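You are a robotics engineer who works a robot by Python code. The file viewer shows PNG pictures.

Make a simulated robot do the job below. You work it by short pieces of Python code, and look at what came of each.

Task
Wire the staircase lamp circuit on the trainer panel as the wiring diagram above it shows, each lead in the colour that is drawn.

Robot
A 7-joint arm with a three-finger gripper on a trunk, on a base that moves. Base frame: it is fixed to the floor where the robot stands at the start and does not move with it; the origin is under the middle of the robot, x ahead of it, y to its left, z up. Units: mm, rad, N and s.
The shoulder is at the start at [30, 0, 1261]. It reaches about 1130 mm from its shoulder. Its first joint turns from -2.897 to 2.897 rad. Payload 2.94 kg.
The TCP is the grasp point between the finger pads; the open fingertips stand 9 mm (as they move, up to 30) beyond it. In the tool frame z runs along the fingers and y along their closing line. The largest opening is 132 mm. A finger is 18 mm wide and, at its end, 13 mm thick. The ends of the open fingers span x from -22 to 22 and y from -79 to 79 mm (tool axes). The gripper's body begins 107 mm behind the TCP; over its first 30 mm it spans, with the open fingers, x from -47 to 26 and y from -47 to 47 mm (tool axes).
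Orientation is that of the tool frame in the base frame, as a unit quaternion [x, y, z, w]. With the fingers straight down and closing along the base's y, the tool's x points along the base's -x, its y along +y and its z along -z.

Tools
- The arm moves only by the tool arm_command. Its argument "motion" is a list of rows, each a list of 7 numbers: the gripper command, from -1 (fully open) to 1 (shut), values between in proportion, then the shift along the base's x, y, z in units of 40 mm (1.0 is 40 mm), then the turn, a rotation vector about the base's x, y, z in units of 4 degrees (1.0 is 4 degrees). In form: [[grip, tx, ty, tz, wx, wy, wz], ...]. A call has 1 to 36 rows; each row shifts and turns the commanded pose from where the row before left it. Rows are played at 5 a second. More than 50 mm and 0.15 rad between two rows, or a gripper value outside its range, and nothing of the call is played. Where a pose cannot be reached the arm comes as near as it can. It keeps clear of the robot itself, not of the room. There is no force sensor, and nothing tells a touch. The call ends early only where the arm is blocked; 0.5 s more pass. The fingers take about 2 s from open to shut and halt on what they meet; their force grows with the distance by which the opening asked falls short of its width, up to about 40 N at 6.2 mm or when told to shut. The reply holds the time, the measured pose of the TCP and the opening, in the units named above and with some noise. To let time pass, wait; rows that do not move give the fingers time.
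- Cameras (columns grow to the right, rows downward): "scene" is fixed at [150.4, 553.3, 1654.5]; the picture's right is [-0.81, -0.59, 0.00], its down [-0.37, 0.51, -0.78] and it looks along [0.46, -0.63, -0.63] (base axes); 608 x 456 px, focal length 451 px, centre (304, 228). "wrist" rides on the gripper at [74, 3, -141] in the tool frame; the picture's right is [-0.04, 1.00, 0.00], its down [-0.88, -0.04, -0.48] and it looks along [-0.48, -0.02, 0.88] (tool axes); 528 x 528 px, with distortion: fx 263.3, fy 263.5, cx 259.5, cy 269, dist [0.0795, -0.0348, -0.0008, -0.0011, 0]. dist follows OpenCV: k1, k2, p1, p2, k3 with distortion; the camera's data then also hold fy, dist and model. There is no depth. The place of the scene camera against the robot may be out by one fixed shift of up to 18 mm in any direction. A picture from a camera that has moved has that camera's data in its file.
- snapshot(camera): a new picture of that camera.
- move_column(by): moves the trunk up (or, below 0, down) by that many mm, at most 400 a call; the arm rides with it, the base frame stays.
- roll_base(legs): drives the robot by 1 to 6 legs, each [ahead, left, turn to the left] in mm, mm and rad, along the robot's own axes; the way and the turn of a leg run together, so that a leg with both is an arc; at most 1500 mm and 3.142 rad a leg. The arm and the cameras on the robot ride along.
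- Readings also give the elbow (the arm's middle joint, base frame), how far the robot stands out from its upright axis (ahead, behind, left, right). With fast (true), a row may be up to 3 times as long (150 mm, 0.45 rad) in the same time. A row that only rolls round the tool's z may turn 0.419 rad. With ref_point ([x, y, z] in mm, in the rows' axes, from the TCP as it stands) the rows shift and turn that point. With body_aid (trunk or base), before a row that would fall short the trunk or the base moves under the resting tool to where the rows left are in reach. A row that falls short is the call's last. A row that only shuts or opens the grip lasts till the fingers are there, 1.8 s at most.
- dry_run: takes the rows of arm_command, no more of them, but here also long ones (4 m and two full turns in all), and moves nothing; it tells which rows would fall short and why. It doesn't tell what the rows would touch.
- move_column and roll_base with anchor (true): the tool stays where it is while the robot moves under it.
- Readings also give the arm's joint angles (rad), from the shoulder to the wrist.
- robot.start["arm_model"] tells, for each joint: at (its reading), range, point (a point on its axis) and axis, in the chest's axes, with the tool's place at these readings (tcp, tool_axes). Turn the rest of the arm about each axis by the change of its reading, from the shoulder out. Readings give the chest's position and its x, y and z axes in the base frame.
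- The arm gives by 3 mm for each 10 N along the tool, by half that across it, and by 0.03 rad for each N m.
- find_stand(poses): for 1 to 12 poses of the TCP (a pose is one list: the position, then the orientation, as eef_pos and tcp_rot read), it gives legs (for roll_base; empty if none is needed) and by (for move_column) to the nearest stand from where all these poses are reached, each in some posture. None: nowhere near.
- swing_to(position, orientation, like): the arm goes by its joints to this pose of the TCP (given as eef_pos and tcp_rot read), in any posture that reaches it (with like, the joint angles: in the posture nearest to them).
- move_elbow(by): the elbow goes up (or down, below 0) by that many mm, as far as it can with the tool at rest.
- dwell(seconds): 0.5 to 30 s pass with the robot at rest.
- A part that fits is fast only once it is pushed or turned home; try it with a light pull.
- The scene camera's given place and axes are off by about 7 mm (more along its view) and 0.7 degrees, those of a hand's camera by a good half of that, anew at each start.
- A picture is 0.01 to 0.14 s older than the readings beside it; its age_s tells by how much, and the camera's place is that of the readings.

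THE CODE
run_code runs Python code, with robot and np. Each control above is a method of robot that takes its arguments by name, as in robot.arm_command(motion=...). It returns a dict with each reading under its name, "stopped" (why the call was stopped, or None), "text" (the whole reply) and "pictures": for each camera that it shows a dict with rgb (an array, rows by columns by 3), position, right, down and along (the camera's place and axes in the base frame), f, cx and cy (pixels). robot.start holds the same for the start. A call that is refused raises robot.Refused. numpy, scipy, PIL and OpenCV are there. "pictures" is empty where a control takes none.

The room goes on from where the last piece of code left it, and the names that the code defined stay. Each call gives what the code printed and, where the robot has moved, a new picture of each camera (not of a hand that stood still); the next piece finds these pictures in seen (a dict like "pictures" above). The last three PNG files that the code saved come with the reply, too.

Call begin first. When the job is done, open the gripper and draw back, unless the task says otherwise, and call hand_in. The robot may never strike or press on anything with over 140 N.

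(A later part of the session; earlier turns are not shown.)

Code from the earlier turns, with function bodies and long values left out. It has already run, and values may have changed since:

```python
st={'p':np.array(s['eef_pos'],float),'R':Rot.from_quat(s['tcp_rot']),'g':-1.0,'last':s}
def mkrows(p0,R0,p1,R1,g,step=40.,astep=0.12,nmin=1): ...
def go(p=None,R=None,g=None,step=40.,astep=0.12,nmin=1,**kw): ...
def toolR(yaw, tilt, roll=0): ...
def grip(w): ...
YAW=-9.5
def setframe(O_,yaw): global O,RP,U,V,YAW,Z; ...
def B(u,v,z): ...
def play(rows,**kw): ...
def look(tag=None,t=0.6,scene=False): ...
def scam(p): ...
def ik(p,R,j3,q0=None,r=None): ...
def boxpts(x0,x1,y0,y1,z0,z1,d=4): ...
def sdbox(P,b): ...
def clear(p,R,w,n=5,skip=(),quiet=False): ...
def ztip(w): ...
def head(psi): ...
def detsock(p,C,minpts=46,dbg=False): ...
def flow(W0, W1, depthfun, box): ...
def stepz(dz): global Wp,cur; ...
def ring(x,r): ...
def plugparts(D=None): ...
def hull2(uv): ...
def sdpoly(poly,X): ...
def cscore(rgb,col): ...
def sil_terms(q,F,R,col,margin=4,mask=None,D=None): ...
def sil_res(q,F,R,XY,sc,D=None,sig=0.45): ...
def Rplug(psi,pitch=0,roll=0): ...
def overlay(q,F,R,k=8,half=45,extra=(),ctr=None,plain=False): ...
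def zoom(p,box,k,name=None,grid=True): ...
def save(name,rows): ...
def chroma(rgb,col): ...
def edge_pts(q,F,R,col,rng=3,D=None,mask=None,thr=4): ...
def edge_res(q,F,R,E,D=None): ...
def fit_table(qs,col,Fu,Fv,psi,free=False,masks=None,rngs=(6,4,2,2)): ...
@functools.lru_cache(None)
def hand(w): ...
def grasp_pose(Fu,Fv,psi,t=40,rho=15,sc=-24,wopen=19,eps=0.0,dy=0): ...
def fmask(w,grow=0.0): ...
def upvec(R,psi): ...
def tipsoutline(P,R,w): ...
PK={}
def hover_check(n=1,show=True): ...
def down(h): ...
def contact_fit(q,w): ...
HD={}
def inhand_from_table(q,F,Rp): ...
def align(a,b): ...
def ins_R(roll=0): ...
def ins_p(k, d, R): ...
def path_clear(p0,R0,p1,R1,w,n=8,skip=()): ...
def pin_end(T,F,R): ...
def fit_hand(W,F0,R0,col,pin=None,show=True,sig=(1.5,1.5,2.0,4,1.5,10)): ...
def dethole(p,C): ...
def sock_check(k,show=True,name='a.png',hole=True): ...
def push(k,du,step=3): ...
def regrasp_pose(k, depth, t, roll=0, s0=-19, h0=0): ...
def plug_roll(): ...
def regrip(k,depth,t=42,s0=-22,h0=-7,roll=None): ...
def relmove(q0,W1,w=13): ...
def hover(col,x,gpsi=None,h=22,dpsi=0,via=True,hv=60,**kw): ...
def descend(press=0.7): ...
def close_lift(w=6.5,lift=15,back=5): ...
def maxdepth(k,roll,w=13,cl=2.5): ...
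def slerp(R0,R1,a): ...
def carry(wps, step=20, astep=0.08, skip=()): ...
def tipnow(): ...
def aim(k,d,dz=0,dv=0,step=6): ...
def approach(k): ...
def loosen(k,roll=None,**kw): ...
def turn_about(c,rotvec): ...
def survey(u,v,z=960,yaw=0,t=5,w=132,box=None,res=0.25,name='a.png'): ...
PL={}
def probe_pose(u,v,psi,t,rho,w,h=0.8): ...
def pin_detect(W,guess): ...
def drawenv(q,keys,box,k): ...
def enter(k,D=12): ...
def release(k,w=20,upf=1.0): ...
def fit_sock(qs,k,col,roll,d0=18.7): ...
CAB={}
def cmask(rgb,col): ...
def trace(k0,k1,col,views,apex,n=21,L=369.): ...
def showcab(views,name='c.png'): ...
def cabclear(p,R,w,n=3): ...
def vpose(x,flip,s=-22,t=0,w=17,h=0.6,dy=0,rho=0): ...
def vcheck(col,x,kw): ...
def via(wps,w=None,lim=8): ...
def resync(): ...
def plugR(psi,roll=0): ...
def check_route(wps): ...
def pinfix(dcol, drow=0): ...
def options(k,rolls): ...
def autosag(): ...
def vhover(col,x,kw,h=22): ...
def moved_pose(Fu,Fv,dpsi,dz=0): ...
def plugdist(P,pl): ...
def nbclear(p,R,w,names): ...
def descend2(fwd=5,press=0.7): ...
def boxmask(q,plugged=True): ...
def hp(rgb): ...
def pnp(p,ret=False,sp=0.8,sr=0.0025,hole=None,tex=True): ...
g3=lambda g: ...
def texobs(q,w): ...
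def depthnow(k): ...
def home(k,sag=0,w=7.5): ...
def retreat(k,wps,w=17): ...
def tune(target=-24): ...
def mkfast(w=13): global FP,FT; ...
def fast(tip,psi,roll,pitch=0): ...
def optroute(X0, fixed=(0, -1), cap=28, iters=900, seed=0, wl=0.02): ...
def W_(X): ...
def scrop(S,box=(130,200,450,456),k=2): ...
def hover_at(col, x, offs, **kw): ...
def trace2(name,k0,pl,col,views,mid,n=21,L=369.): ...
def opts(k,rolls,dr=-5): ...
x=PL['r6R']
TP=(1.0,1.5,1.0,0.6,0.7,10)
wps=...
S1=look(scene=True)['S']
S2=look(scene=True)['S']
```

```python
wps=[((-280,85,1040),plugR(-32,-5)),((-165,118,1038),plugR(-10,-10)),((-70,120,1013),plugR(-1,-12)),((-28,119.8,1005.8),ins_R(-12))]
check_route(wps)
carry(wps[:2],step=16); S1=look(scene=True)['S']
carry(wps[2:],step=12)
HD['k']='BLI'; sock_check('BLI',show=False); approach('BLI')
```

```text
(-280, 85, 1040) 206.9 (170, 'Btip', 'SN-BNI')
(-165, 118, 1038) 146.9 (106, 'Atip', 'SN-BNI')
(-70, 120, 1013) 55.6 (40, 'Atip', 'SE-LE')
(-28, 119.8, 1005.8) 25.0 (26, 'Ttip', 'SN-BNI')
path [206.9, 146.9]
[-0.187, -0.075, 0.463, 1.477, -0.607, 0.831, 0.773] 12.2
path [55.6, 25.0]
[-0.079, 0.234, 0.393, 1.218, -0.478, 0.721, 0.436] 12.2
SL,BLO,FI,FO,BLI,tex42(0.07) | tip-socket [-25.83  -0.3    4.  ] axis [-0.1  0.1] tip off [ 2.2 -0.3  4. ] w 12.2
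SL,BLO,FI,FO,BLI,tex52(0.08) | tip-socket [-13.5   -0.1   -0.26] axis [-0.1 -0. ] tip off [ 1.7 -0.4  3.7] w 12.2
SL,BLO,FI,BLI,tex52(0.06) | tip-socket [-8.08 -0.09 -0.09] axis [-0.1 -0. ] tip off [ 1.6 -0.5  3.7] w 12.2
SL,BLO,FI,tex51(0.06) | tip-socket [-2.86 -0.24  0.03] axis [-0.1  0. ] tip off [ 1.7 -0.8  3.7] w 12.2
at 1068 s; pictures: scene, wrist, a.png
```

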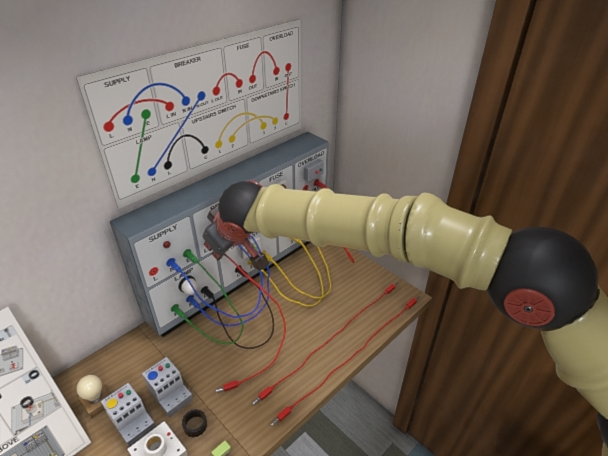

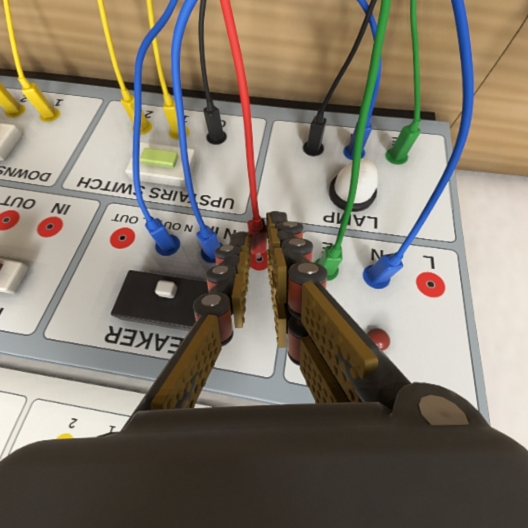

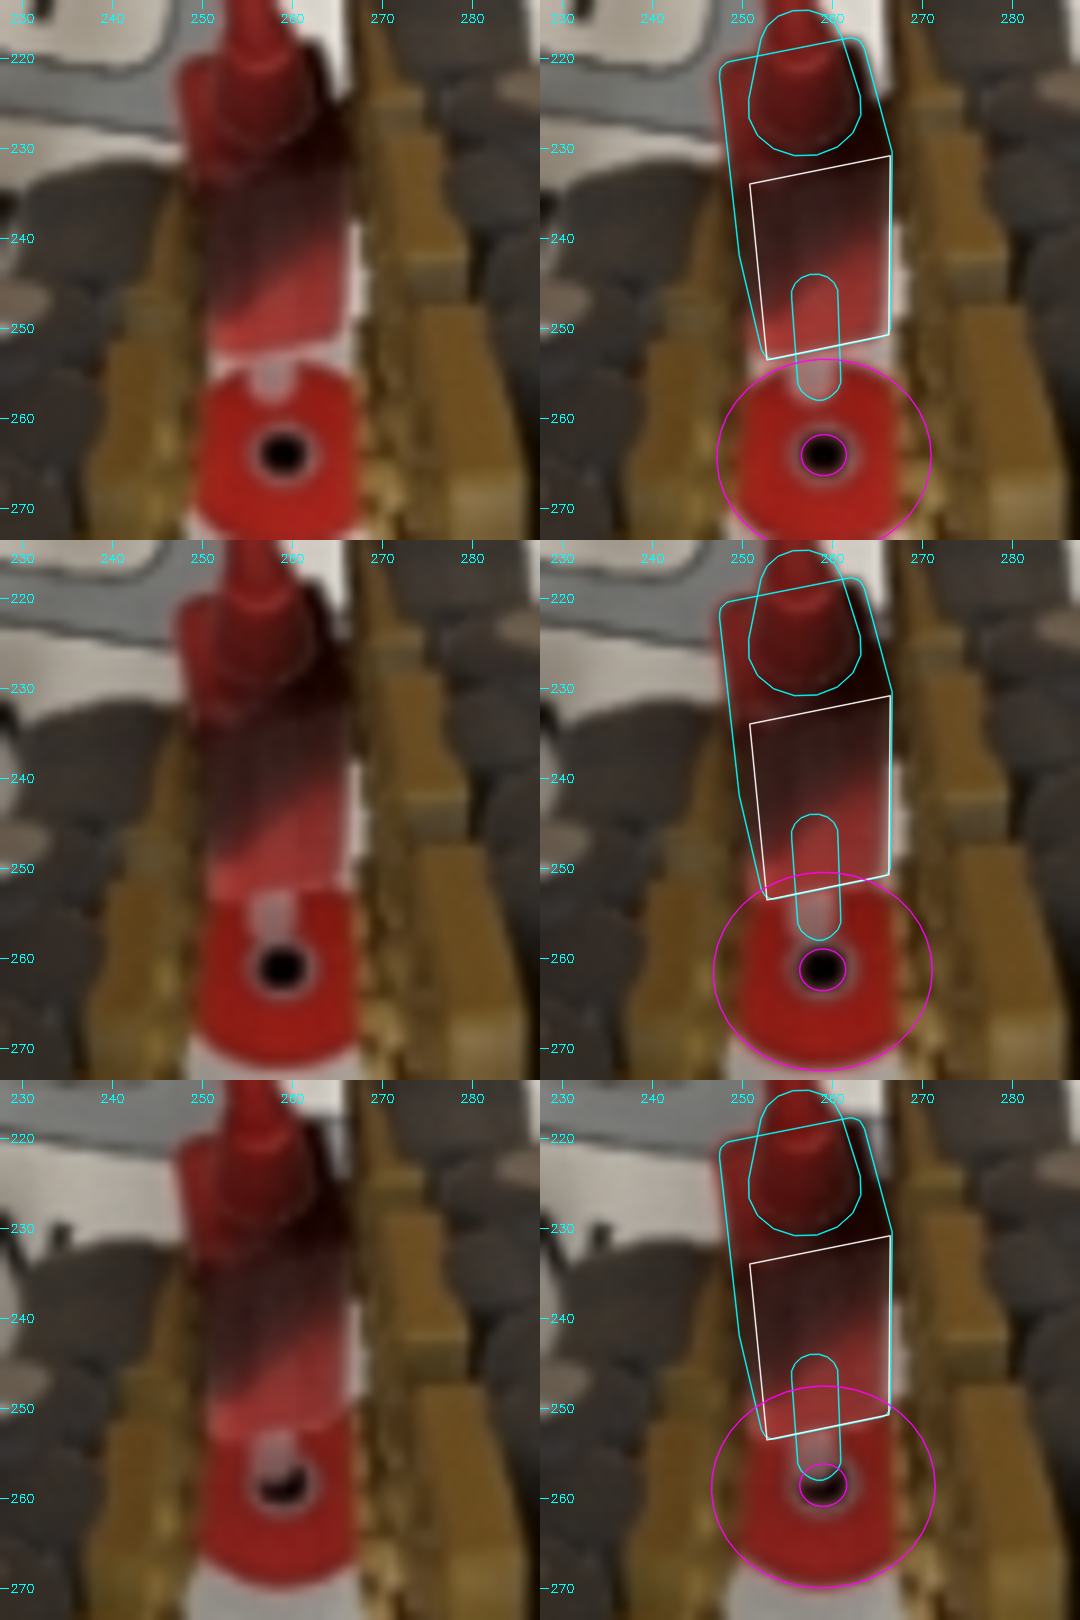

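```python
pinfix(-0.65,0.25); ok=enter('BLI',12); print(ok,HD['e'],plug_roll())
if HD['e'][0]>10.3: loosen('BLI',roll=-18)
```

```text
SL,BLO,FI,tex53(0.05) | tip-socket [ 0.94  0.32 -0.65] axis [-0.1  0. ] tip off [ 1.7 -0.4  3. ] w 12.2
SL,BLO,FI,tex52(0.07) | tip-socket [ 4.43  0.16 -0.11] axis [-0.2 -0. ] tip off [ 1.7 -0.6  3.6] w 12.2
SL,BLO,FI,tex52(0.05) | tip-socket [ 6.92  0.21 -0.18] axis [-0.2 -0. ] tip off [ 0.7 -0.6  3.5] w 12.2
SL,BLO,FI,tex52(0.08) | tip-socket [10.84  0.17 -0.36] axis [-0.1 -0. ] tip off [ 1.1 -0.6  3.3] w 12.2
True [10.844  0.171 -0.363] -22.51825209382223
SL,BLO,FI,tex53(0.06) | tip-socket [10.92  0.54 -1.03] axis [-0.2 -0.3] tip off [ 1.8 -0.2  2.7] w 17.8
roll -18 clear: [(5.7, 'Btip', 'panel'), (11.4, 'Ttip', 'BNI'), (14.2, 'T', 'BNI'), (15.3, 'Ttip', 'panel')]
SL,BLO,FI,tex53(0.06) | tip-socket [10.85  0.14  0.02] axis [ 0.2 -0. ] tip off [ 1.9 -0.1  2.7] w 17.8
at 1076 s; pictures: scene, wrist, b.png, a.png
```

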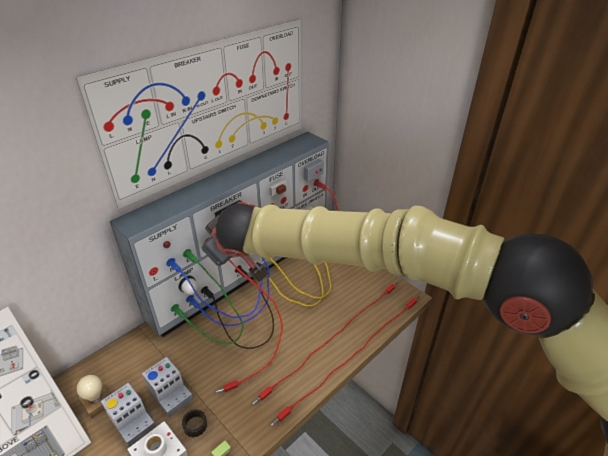

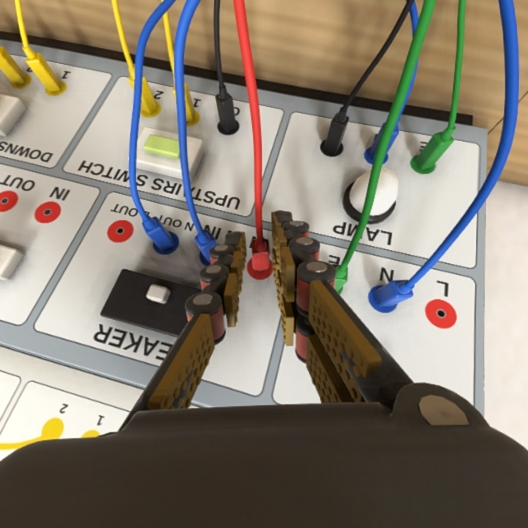

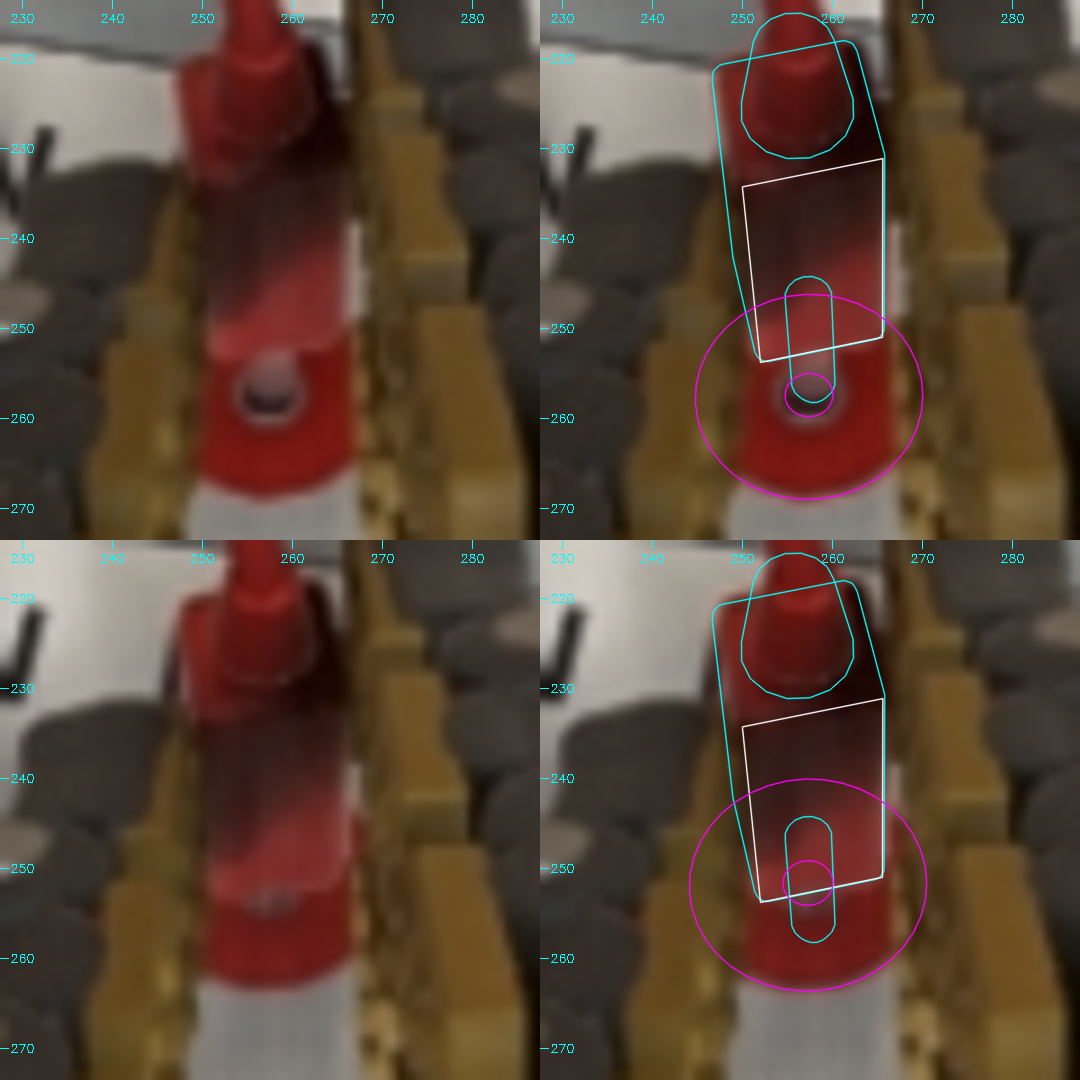

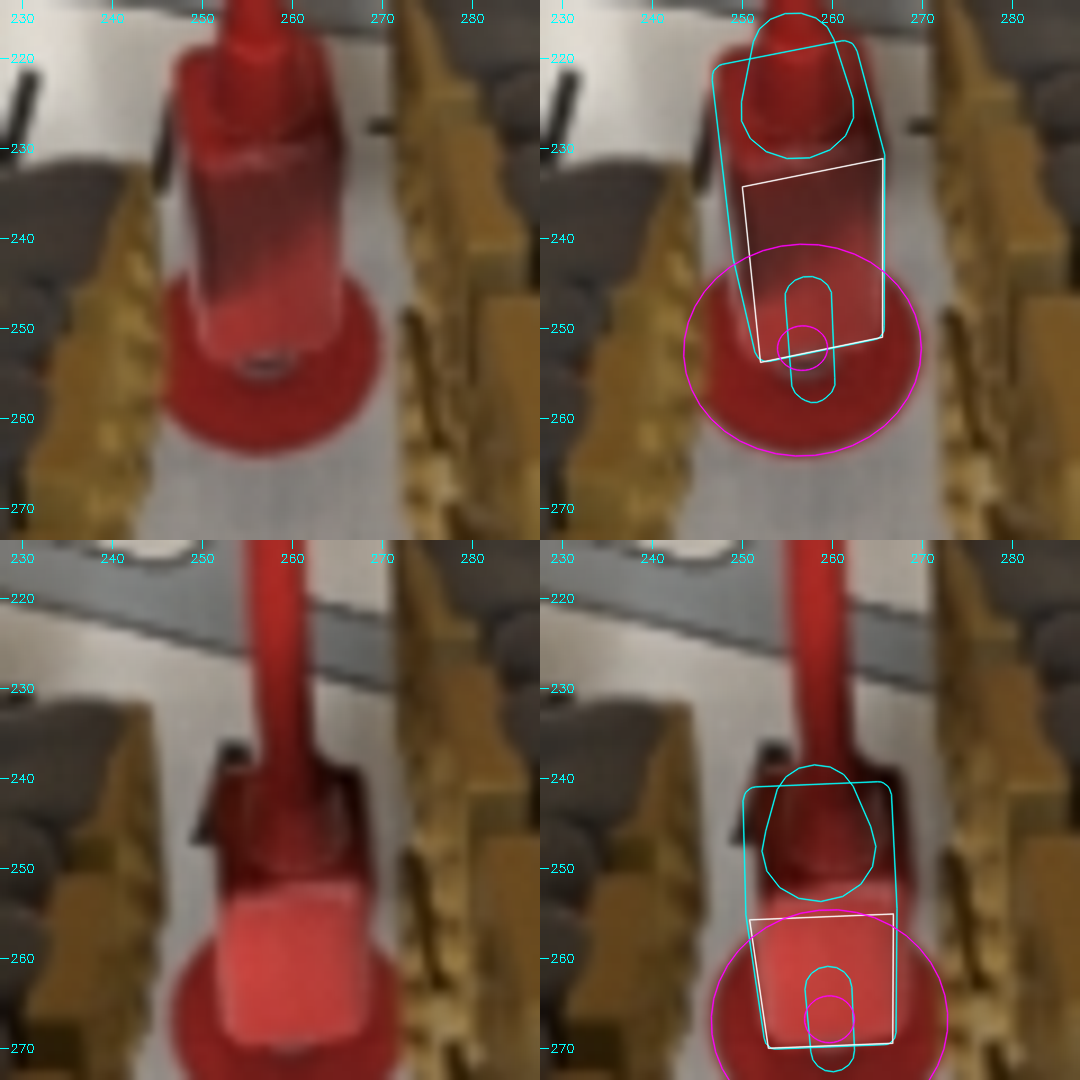

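```python
print(home('BLI',sag=2.0))
rows=retreat('BLI',[(-14,4,10),(-45,10,32),(-100,40,42)],w=19)
```

```text
SL,BLO,FI,tex59(0.05) | tip-socket [10.79 -0.89  0.  ] axis [-0.4 -1.6] tip off [ 1.8 -0.9  3. ] w 12.1
SL,BLO,FI,tex60(0.07) | tip-socket [18.85 -0.45 -0.26] axis [-0.8 -2.4] tip off [-4.1 -0.4  2.8] w 12.2
push log (asked, moved) [(3.0, 1.5), (6.0, 2.9), (8.0, 5.5), (10.0, 7.5), (12.0, 7.9), (14.0, 8.1)] depth 10.8 -> 18.9 pull moved -0.05 after -0.02 ['SL', 'BLO', 'FI', 'tex59(0.06)']
True
(-14, 4, 10) 7.6 (16, 'Ttip', 'SN-BNI')
(-45, 10, 32) 13.2 (27, 'Ttip', 'SN-BNI')
(-100, 40, 42) 33.0 (34, 'Atip', 'SE-LE')
at 1090 s; pictures: scene, wrist, b.png
```

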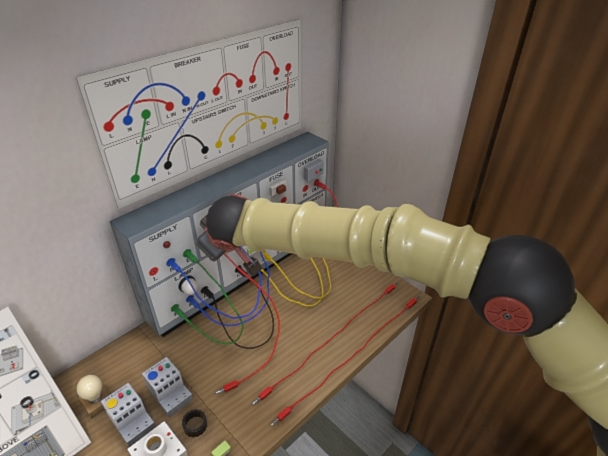

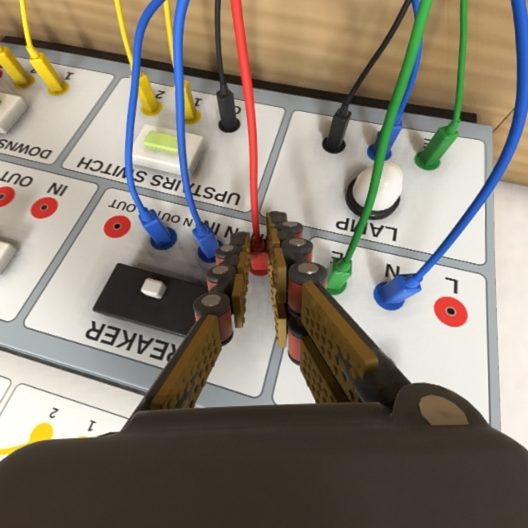

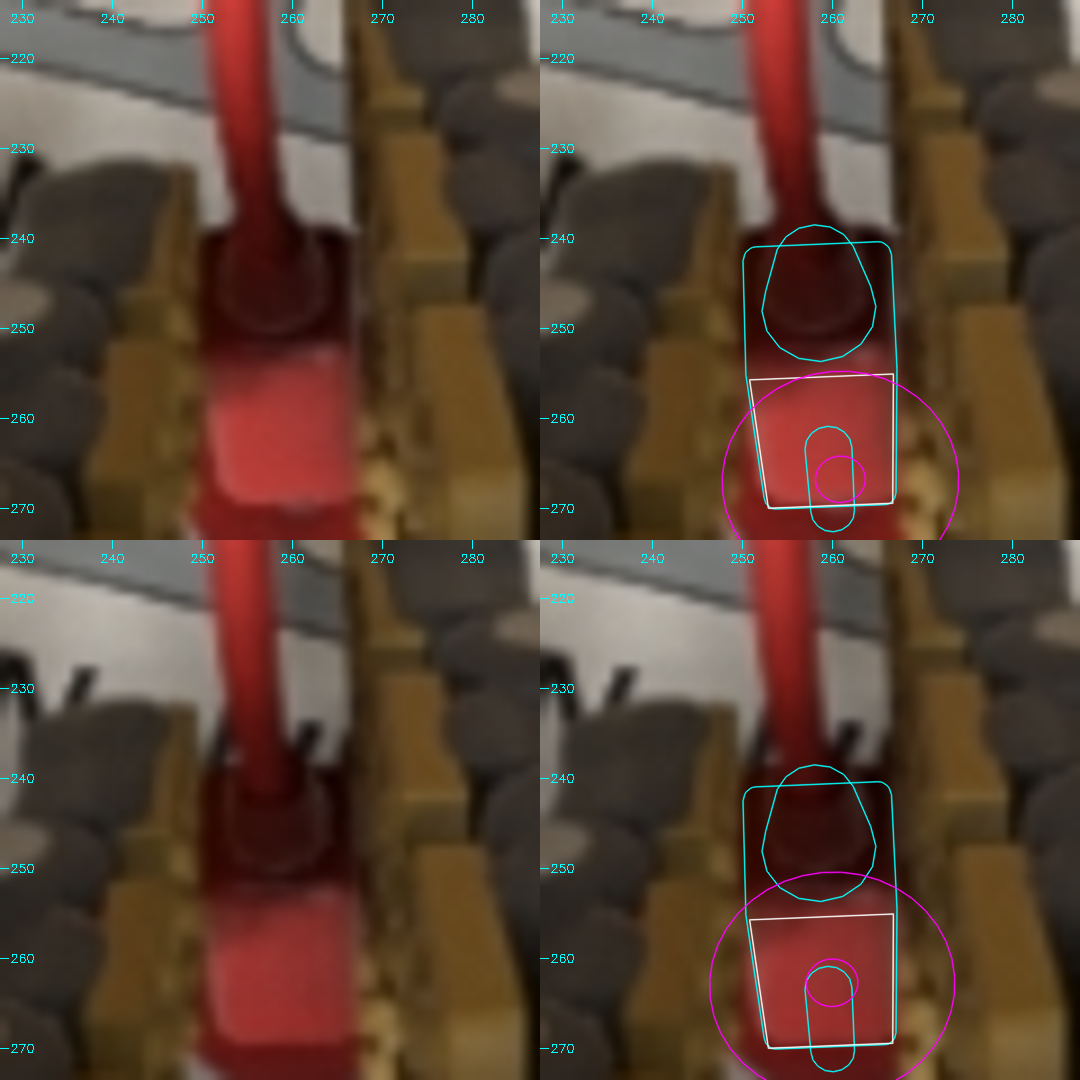

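```python
grip(19); play(rows)
via([((-240,215,1050),toolR(YAW,28,-5))],19)
qa=survey(-275,225,995,yaw=0,t=16,w=132,box=(-340,-130,90,340),res=0.28); Sa=scam(qa['S'])
qb=survey(-315,245,960,yaw=25,t=34,w=132); Sb=scam(qb['S'])
```

```text
via [73.4]
[]
['SL']
at 1100 s; pictures: scene, wrist, a.png
```

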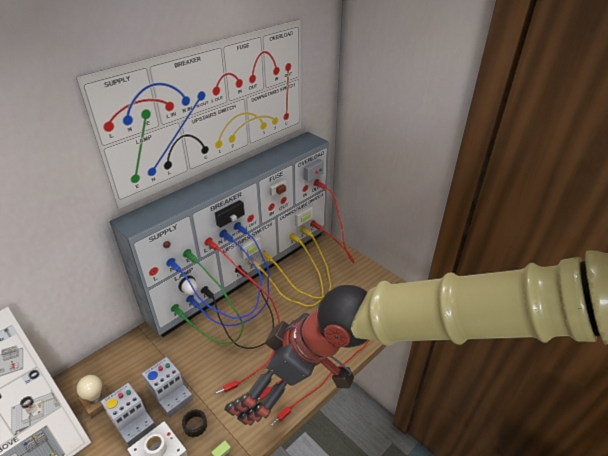

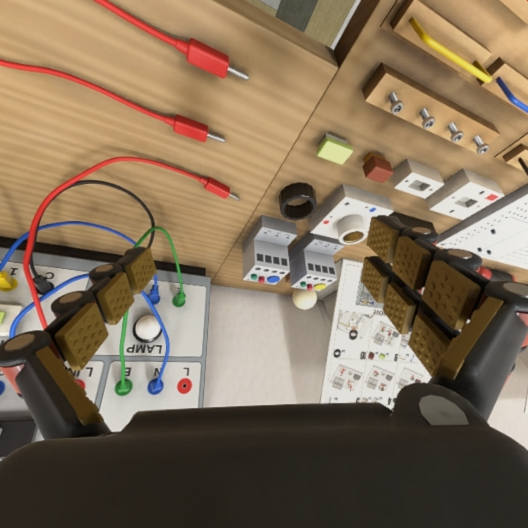

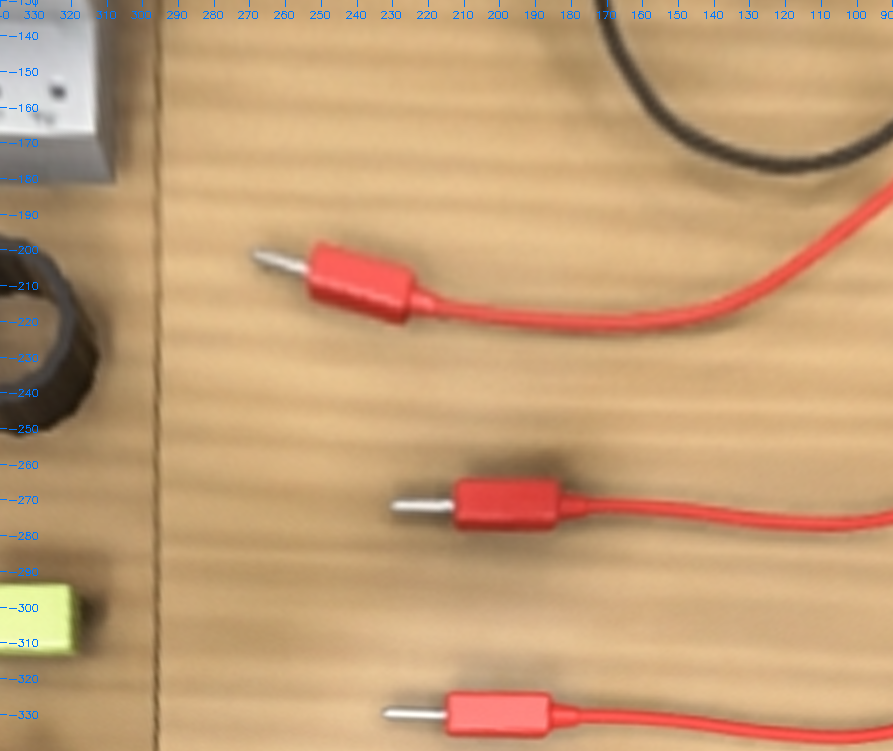

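```python
x,F,Rp,e=fit_table([qa],'red',-204,253,74,masks=[fmask(131)]); print(x,e); PL['r6L']=tuple(x)
trace2('own','BLI',x,'red',[qa,qb,Sb],(-190,100,890)); trace('SN','BNI','blue',[qa,qb,Sb],(-170,142,930)); showcab([qa,qb,Sb]); CAB['own']=CAB['own'][:-3]
for t in (38,):
  for rho in (4,6,8,10):
    pg,Rg,dep=grasp_pose(*x,t=t,rho=rho,wopen=18); print(rho,cabclear(pg,Rg,18,4),clear(pg,Rg,18,quiet=True,skip=('table',)))
```

```text
[-203.281  253.153   74.217] (41, 0.05)
own [[-38, 120, 1006], [-72, 115, 994], [-102, 106, 973], [-129, 95, 949], [-155, 85, 925], [-180, 84, 897], [-201, 94, 869], [-216, 117, 842], [-223, 145, 820], [-221, 180, 810], [-214, 217, 807]]
SN BNI [[-38, 215, 1006], [-72, 215, 990], [-101, 213, 966], [-128, 199, 944], [-150, 176, 925], [-163, 141, 918], [-153, 109, 931], [-134, 85, 954], [-106, 77, 976], [-73, 77, 995], [-38, 80, 1006]]
4 [(14, 'palm', 'SN-BNI'), (18, 'T', 'SN-BNI'), (23, 'palm', 'SE-LE'), (26, 'T', 'SE-LE')] 53.27549145706689
6 [(10, 'palm', 'SN-BNI'), (14, 'T', 'SN-BNI'), (18, 'palm', 'SE-LE'), (22, 'T', 'SE-LE')] 53.474668802265455
8 [(6, 'palm', 'SN-BNI'), (10, 'T', 'SN-BNI'), (14, 'palm', 'SE-LE'), (19, 'T', 'SE-LE')] 53.6736810100096
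10 [(1, 'palm', 'SN-BNI'), (6, 'T', 'SN-BNI'), (9, 'palm', 'SE-LE'), (15, 'T', 'SE-LE')] 53.871978200664785
at 1100 s; pictures: c.png
```

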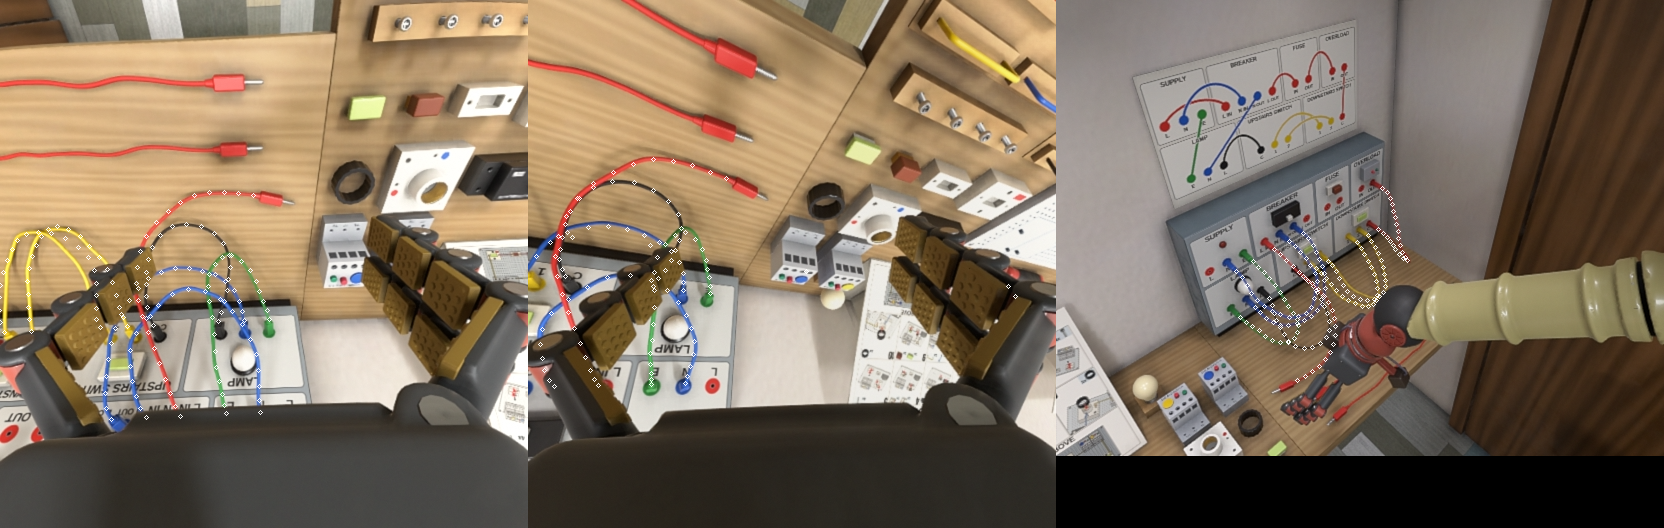

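```python
grip(18)
hover_at('red',x,[(55,0,40),(16,0,0)],t=38,rho=8,sc=-24,wopen=18)
```

```text
(55, 0, 40) 54.5 (55, 'palm', 'SN-BNI')
(16, 0, 0) 15.8 (8, 'palm', 'SN-BNI')
[0.11, 0.262, 0.688, 1.196, 0.799, 1.042, -1.627]
sockets [] fit [-204.951  254.739   74.094] (59, 0.25) to go (fwd,left,up) [  3.691   2.277 -20.246] rot [ 0.032 -0.415  0.132] off [-0.017 -2.737  3.887] depth 4.9
at 1105 s; pictures: scene, wrist, a.png
```

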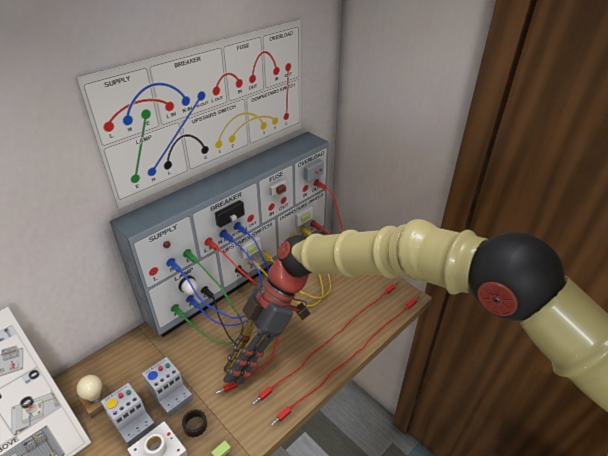

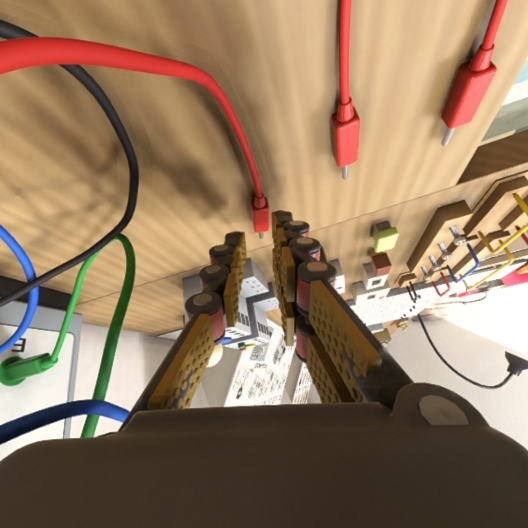

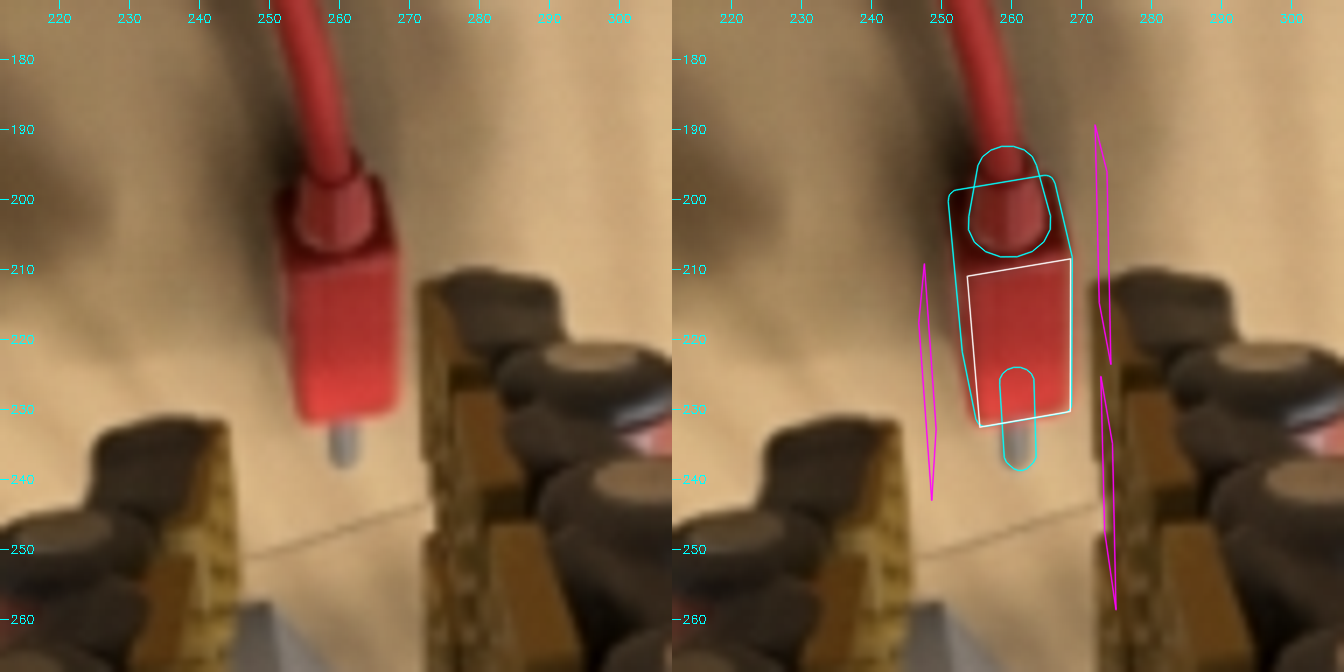

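```python
descend()
```

```text
sockets [] fit [-202.881  254.622   74.042] (61, 0.18) to go (fwd,left,up) [-0.625 -0.517 -7.933] rot [0.147 0.28  0.077] off [ 1.694 -2.105  3.893] depth 4.9
sockets [] fit [-203.907  254.752   73.7  ] (60, 0.15) to go (fwd,left,up) [-0.074  0.212 -0.864] rot [ 0.18   0.253 -0.275] off [ 0.822 -2.291  5.446] depth 4.9
low was 0.8 fit [-204.243  253.379   73.864] (60, 0.14) sc -22.6 thumb corner above axis 1.2
w 18.3
at 1108 s; pictures: scene, wrist, a.png
```

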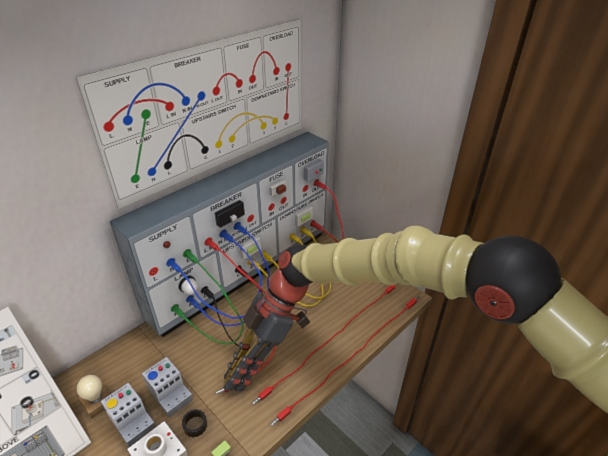

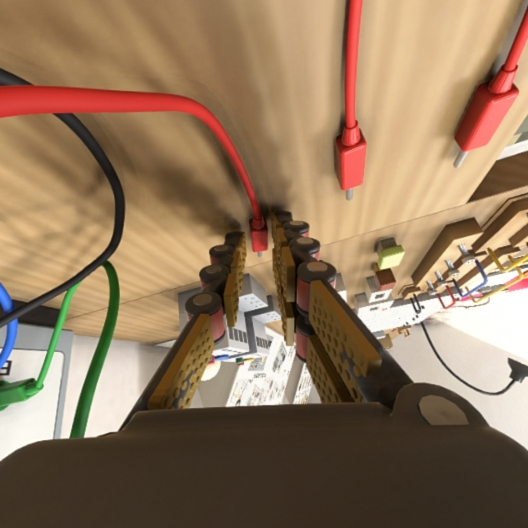

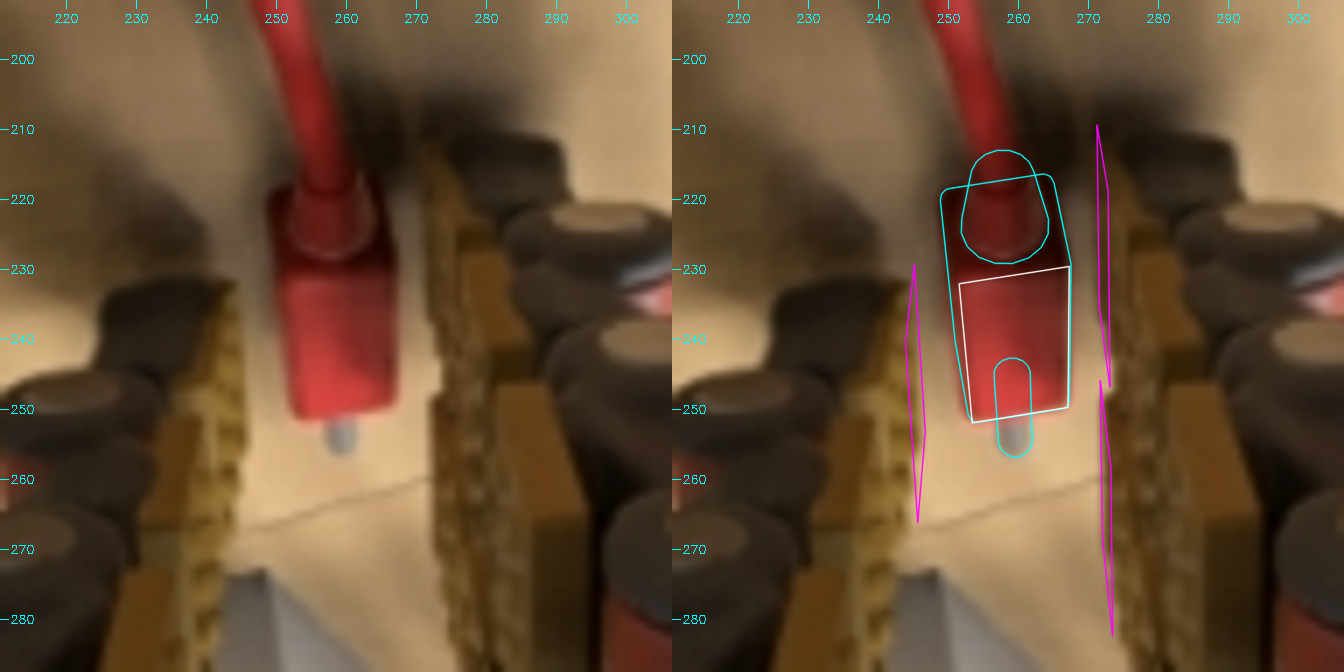

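```python
go(st['p']-Z*0.7-head(PK['psi'])*0.5,step=3); PK['x']=PK['fit']; hover_check(show=False)
PK['c']=contact_fit(PK['q'],PK['q']['r']['grip_width'])
close_lift(lift=15,back=8)
del CAB['own']
opts('SL',(-20,-10,0),dr=-4)
```

```text
sockets [] fit [-203.977  254.756   73.881] (60, 0.17) to go (fwd,left,up) [ 0.06   0.542 -0.844] rot [ 0.083  0.158 -0.104] off [ 1.27  -2.044  6.08 ] depth 4.9
low was 0.7 fit [-204.287  253.445   74.024] (60, 0.17) sc -22.7 thumb corner above axis 1.3
w 12.3 12.3
pin seen at [259.099 256.866] 0.25
in hand: change [-0.073 -0.546 -0.136  0.744  0.076 -0.069] 60 0.19 tip [-22.927  -0.118  52.839] end px [259.124 256.872] tilt 38.2 yaw 0.7
-20 14.0 clear: [(4.2, 'Btip', 'panel'), (13.0, 'Ttip', 'SN'), (14.8, 'Ttip', 'panel')]
   regrip clear: [(5.7, 'Btip', 'panel'), (10.8, 'Ttip', 'SN'), (15.3, 'Ttip', 'panel')]
   open clear: [(7.3, 'Ttip', 'SN'), (12.4, 'Btip', 'panel'), (17.1, 'T', 'SN')]
    [(15, 'Ttip', 'SN-BNI')]
-10 14.0 clear: [(4.2, 'Btip', 'panel'), (12.0, 'Ttip', 'SN'), (14.8, 'Ttip', 'panel')]
   regrip clear: [(5.7, 'Btip', 'panel'), (11.9, 'Ttip', 'SN'), (13.2, 'T', 'SN')]
   open clear: [(8.4, 'Ttip', 'SN'), (12.4, 'Btip', 'panel'), (13.9, 'T', 'SN')]
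    [(17, 'Ttip', 'SN-BNI')]
0 14.0 clear: [(4.2, 'Btip', 'panel'), (11.5, 'Ttip', 'SN'), (14.6, 'T', 'SN')]
   regrip clear: [(5.7, 'Btip', 'panel'), (10.5, 'T', 'SN'), (13.9, 'Ttip', 'SN')]
   open clear: [(10.3, 'T', 'SN'), (10.4, 'Ttip', 'SN'), (12.4, 'Btip', 'panel')]
    [(17, 'T', 'SN-BNI')]
at 1112 s; pictures: scene, wrist, b.png
```

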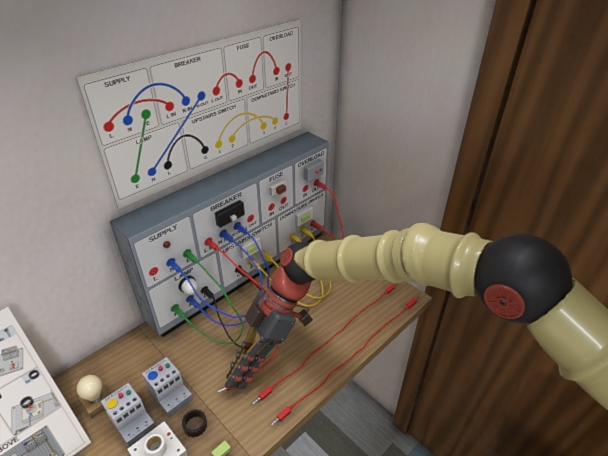

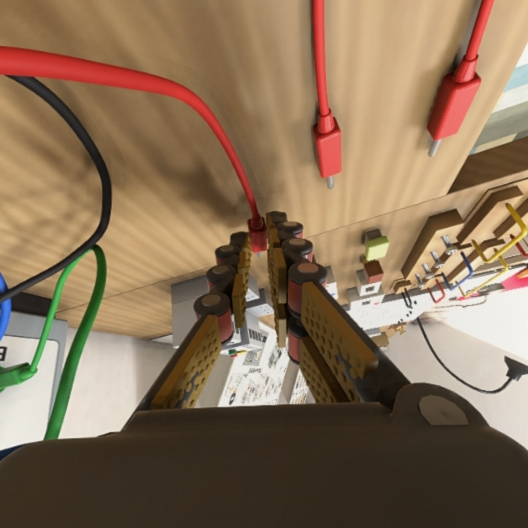

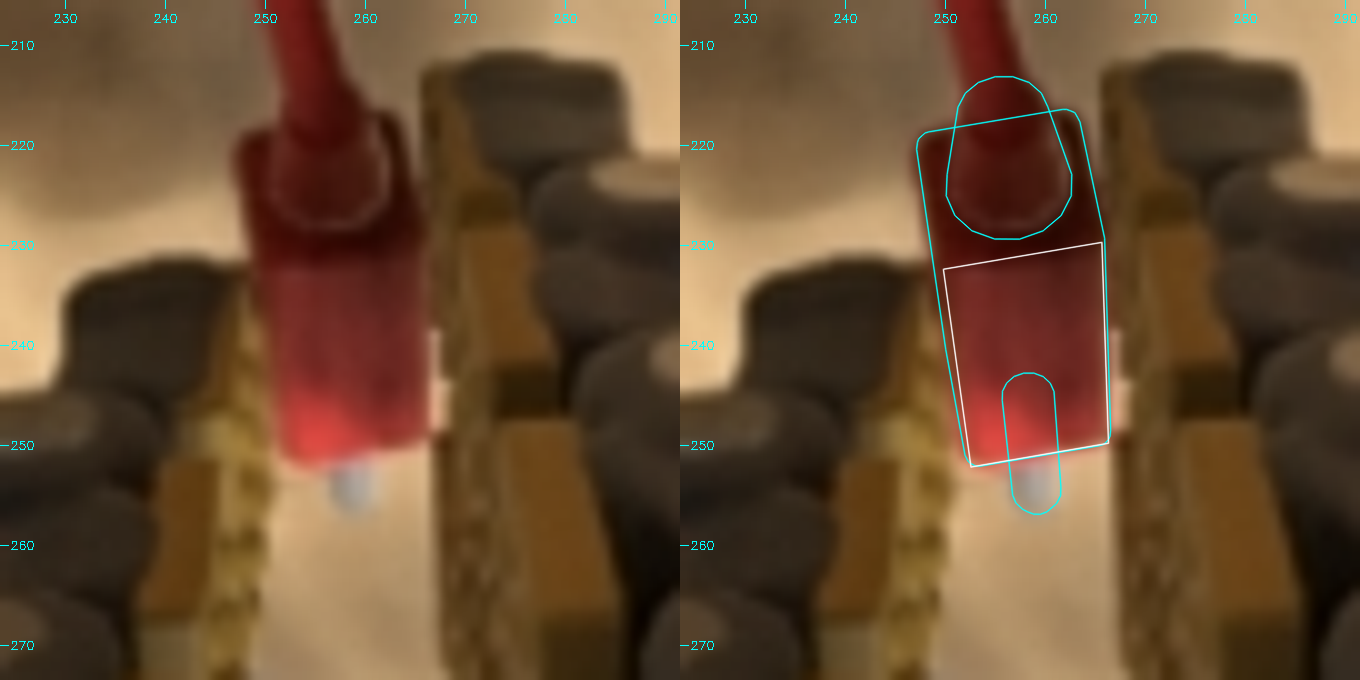

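```python
wps=[((-240,272,865),plugR(72,6)),((-262,278,945),plugR(52,2)),((-215,268,1020),plugR(26,0)),((-125,257,1025),plugR(7,-2)),((-60,255,1009),plugR(1,-2)),((-28,254.8,1005.8),ins_R(-2))]
check_route(wps)
def dry(wps,extra=()):
    p0,R0=st['p'],st['R']; rows=[]
    for p,R in [(B(*tip)-R.apply(HD['tip']),R) for tip,R in wps]+list(extra):
        rows+=mkrows(p0,R0,p,R,st['g'],45,0.14); p0,R0=p,R
    r=robot.dry_run(motion=[[float(x) for x in q] for q in rows][:36]); print(len(rows),r['text'][:600])
R=ins_R(-2); p,R2=regrasp_pose('SL',26,42,-8,-22,-7)
dry(wps,[(ins_p('SL',14,R),R),(p,R2)])
```

```text
(-240, 272, 865) 9.8 (18, 'palm', 'SN-BNI')
(-262, 278, 945) 57.9 (76, 'palm', 'SN-BNI')
(-215, 268, 1020) 118.3 (134, 'Ttip', 'SN-BNI')
(-125, 257, 1025) 113.5 (88, 'Ttip', 'SN-BNI')
(-60, 255, 1009) 49.9 (40, 'Ttip', 'SN-BNI')
(-28, 254.8, 1005.8) 21.8 (25, 'Ttip', 'SN-BNI')
17 every row is in reach
at 1112 s; pictures: scene, wrist
```

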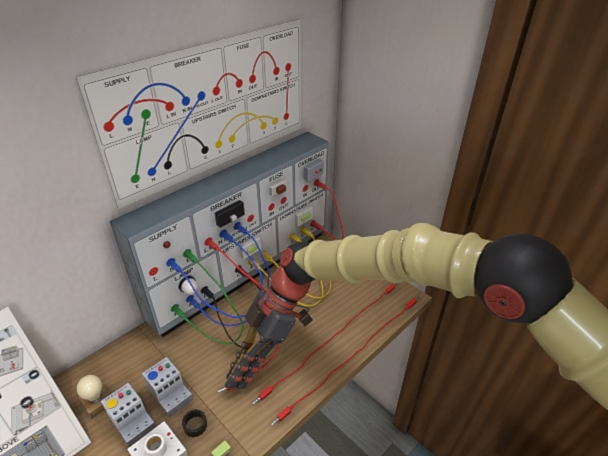

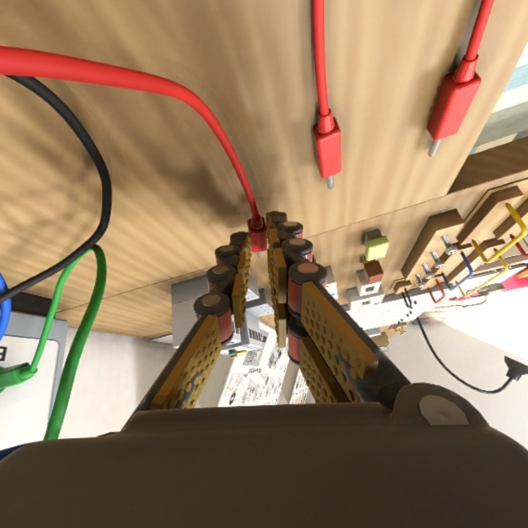

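```python
carry(wps[:4],step=16); look()
carry(wps[4:],step=12)
HD['k']='SL'; sock_check('SL',show=False); approach('SL')
```

```text
path [9.8, 57.9, 118.3, 113.5]
[-0.244, 0.04, 0.454, 1.36, -0.342, 0.677, 0.492] 12.3
path [49.9, 21.8]
[-0.218, 0.318, 0.384, 1.091, -0.387, 0.768, 0.583] 12.3
SL,tex22(0.10) | tip-socket [-26.16  -1.21   1.39] axis [ 0.  -0.3] tip off [ 1.8 -1.3  1.4] w 12.3
SL,tex21(0.07) | tip-socket [-13.12  -0.16   0.42] axis [ 0.  -0.4] tip off [ 1.7 -1.4  1.8] w 12.3
SL,tex25(0.07) | tip-socket [-8.31  0.04  0.2 ] axis [ 0.  -0.3] tip off [ 1.4 -1.4  2. ] w 12.3
tex25(0.12) | tip-socket [-2.89  0.48 -0.21] axis [-0.1 -0.3] tip off [ 1.5 -0.9  1.8] w 12.3
at 1125 s; pictures: scene, wrist, a.png
```

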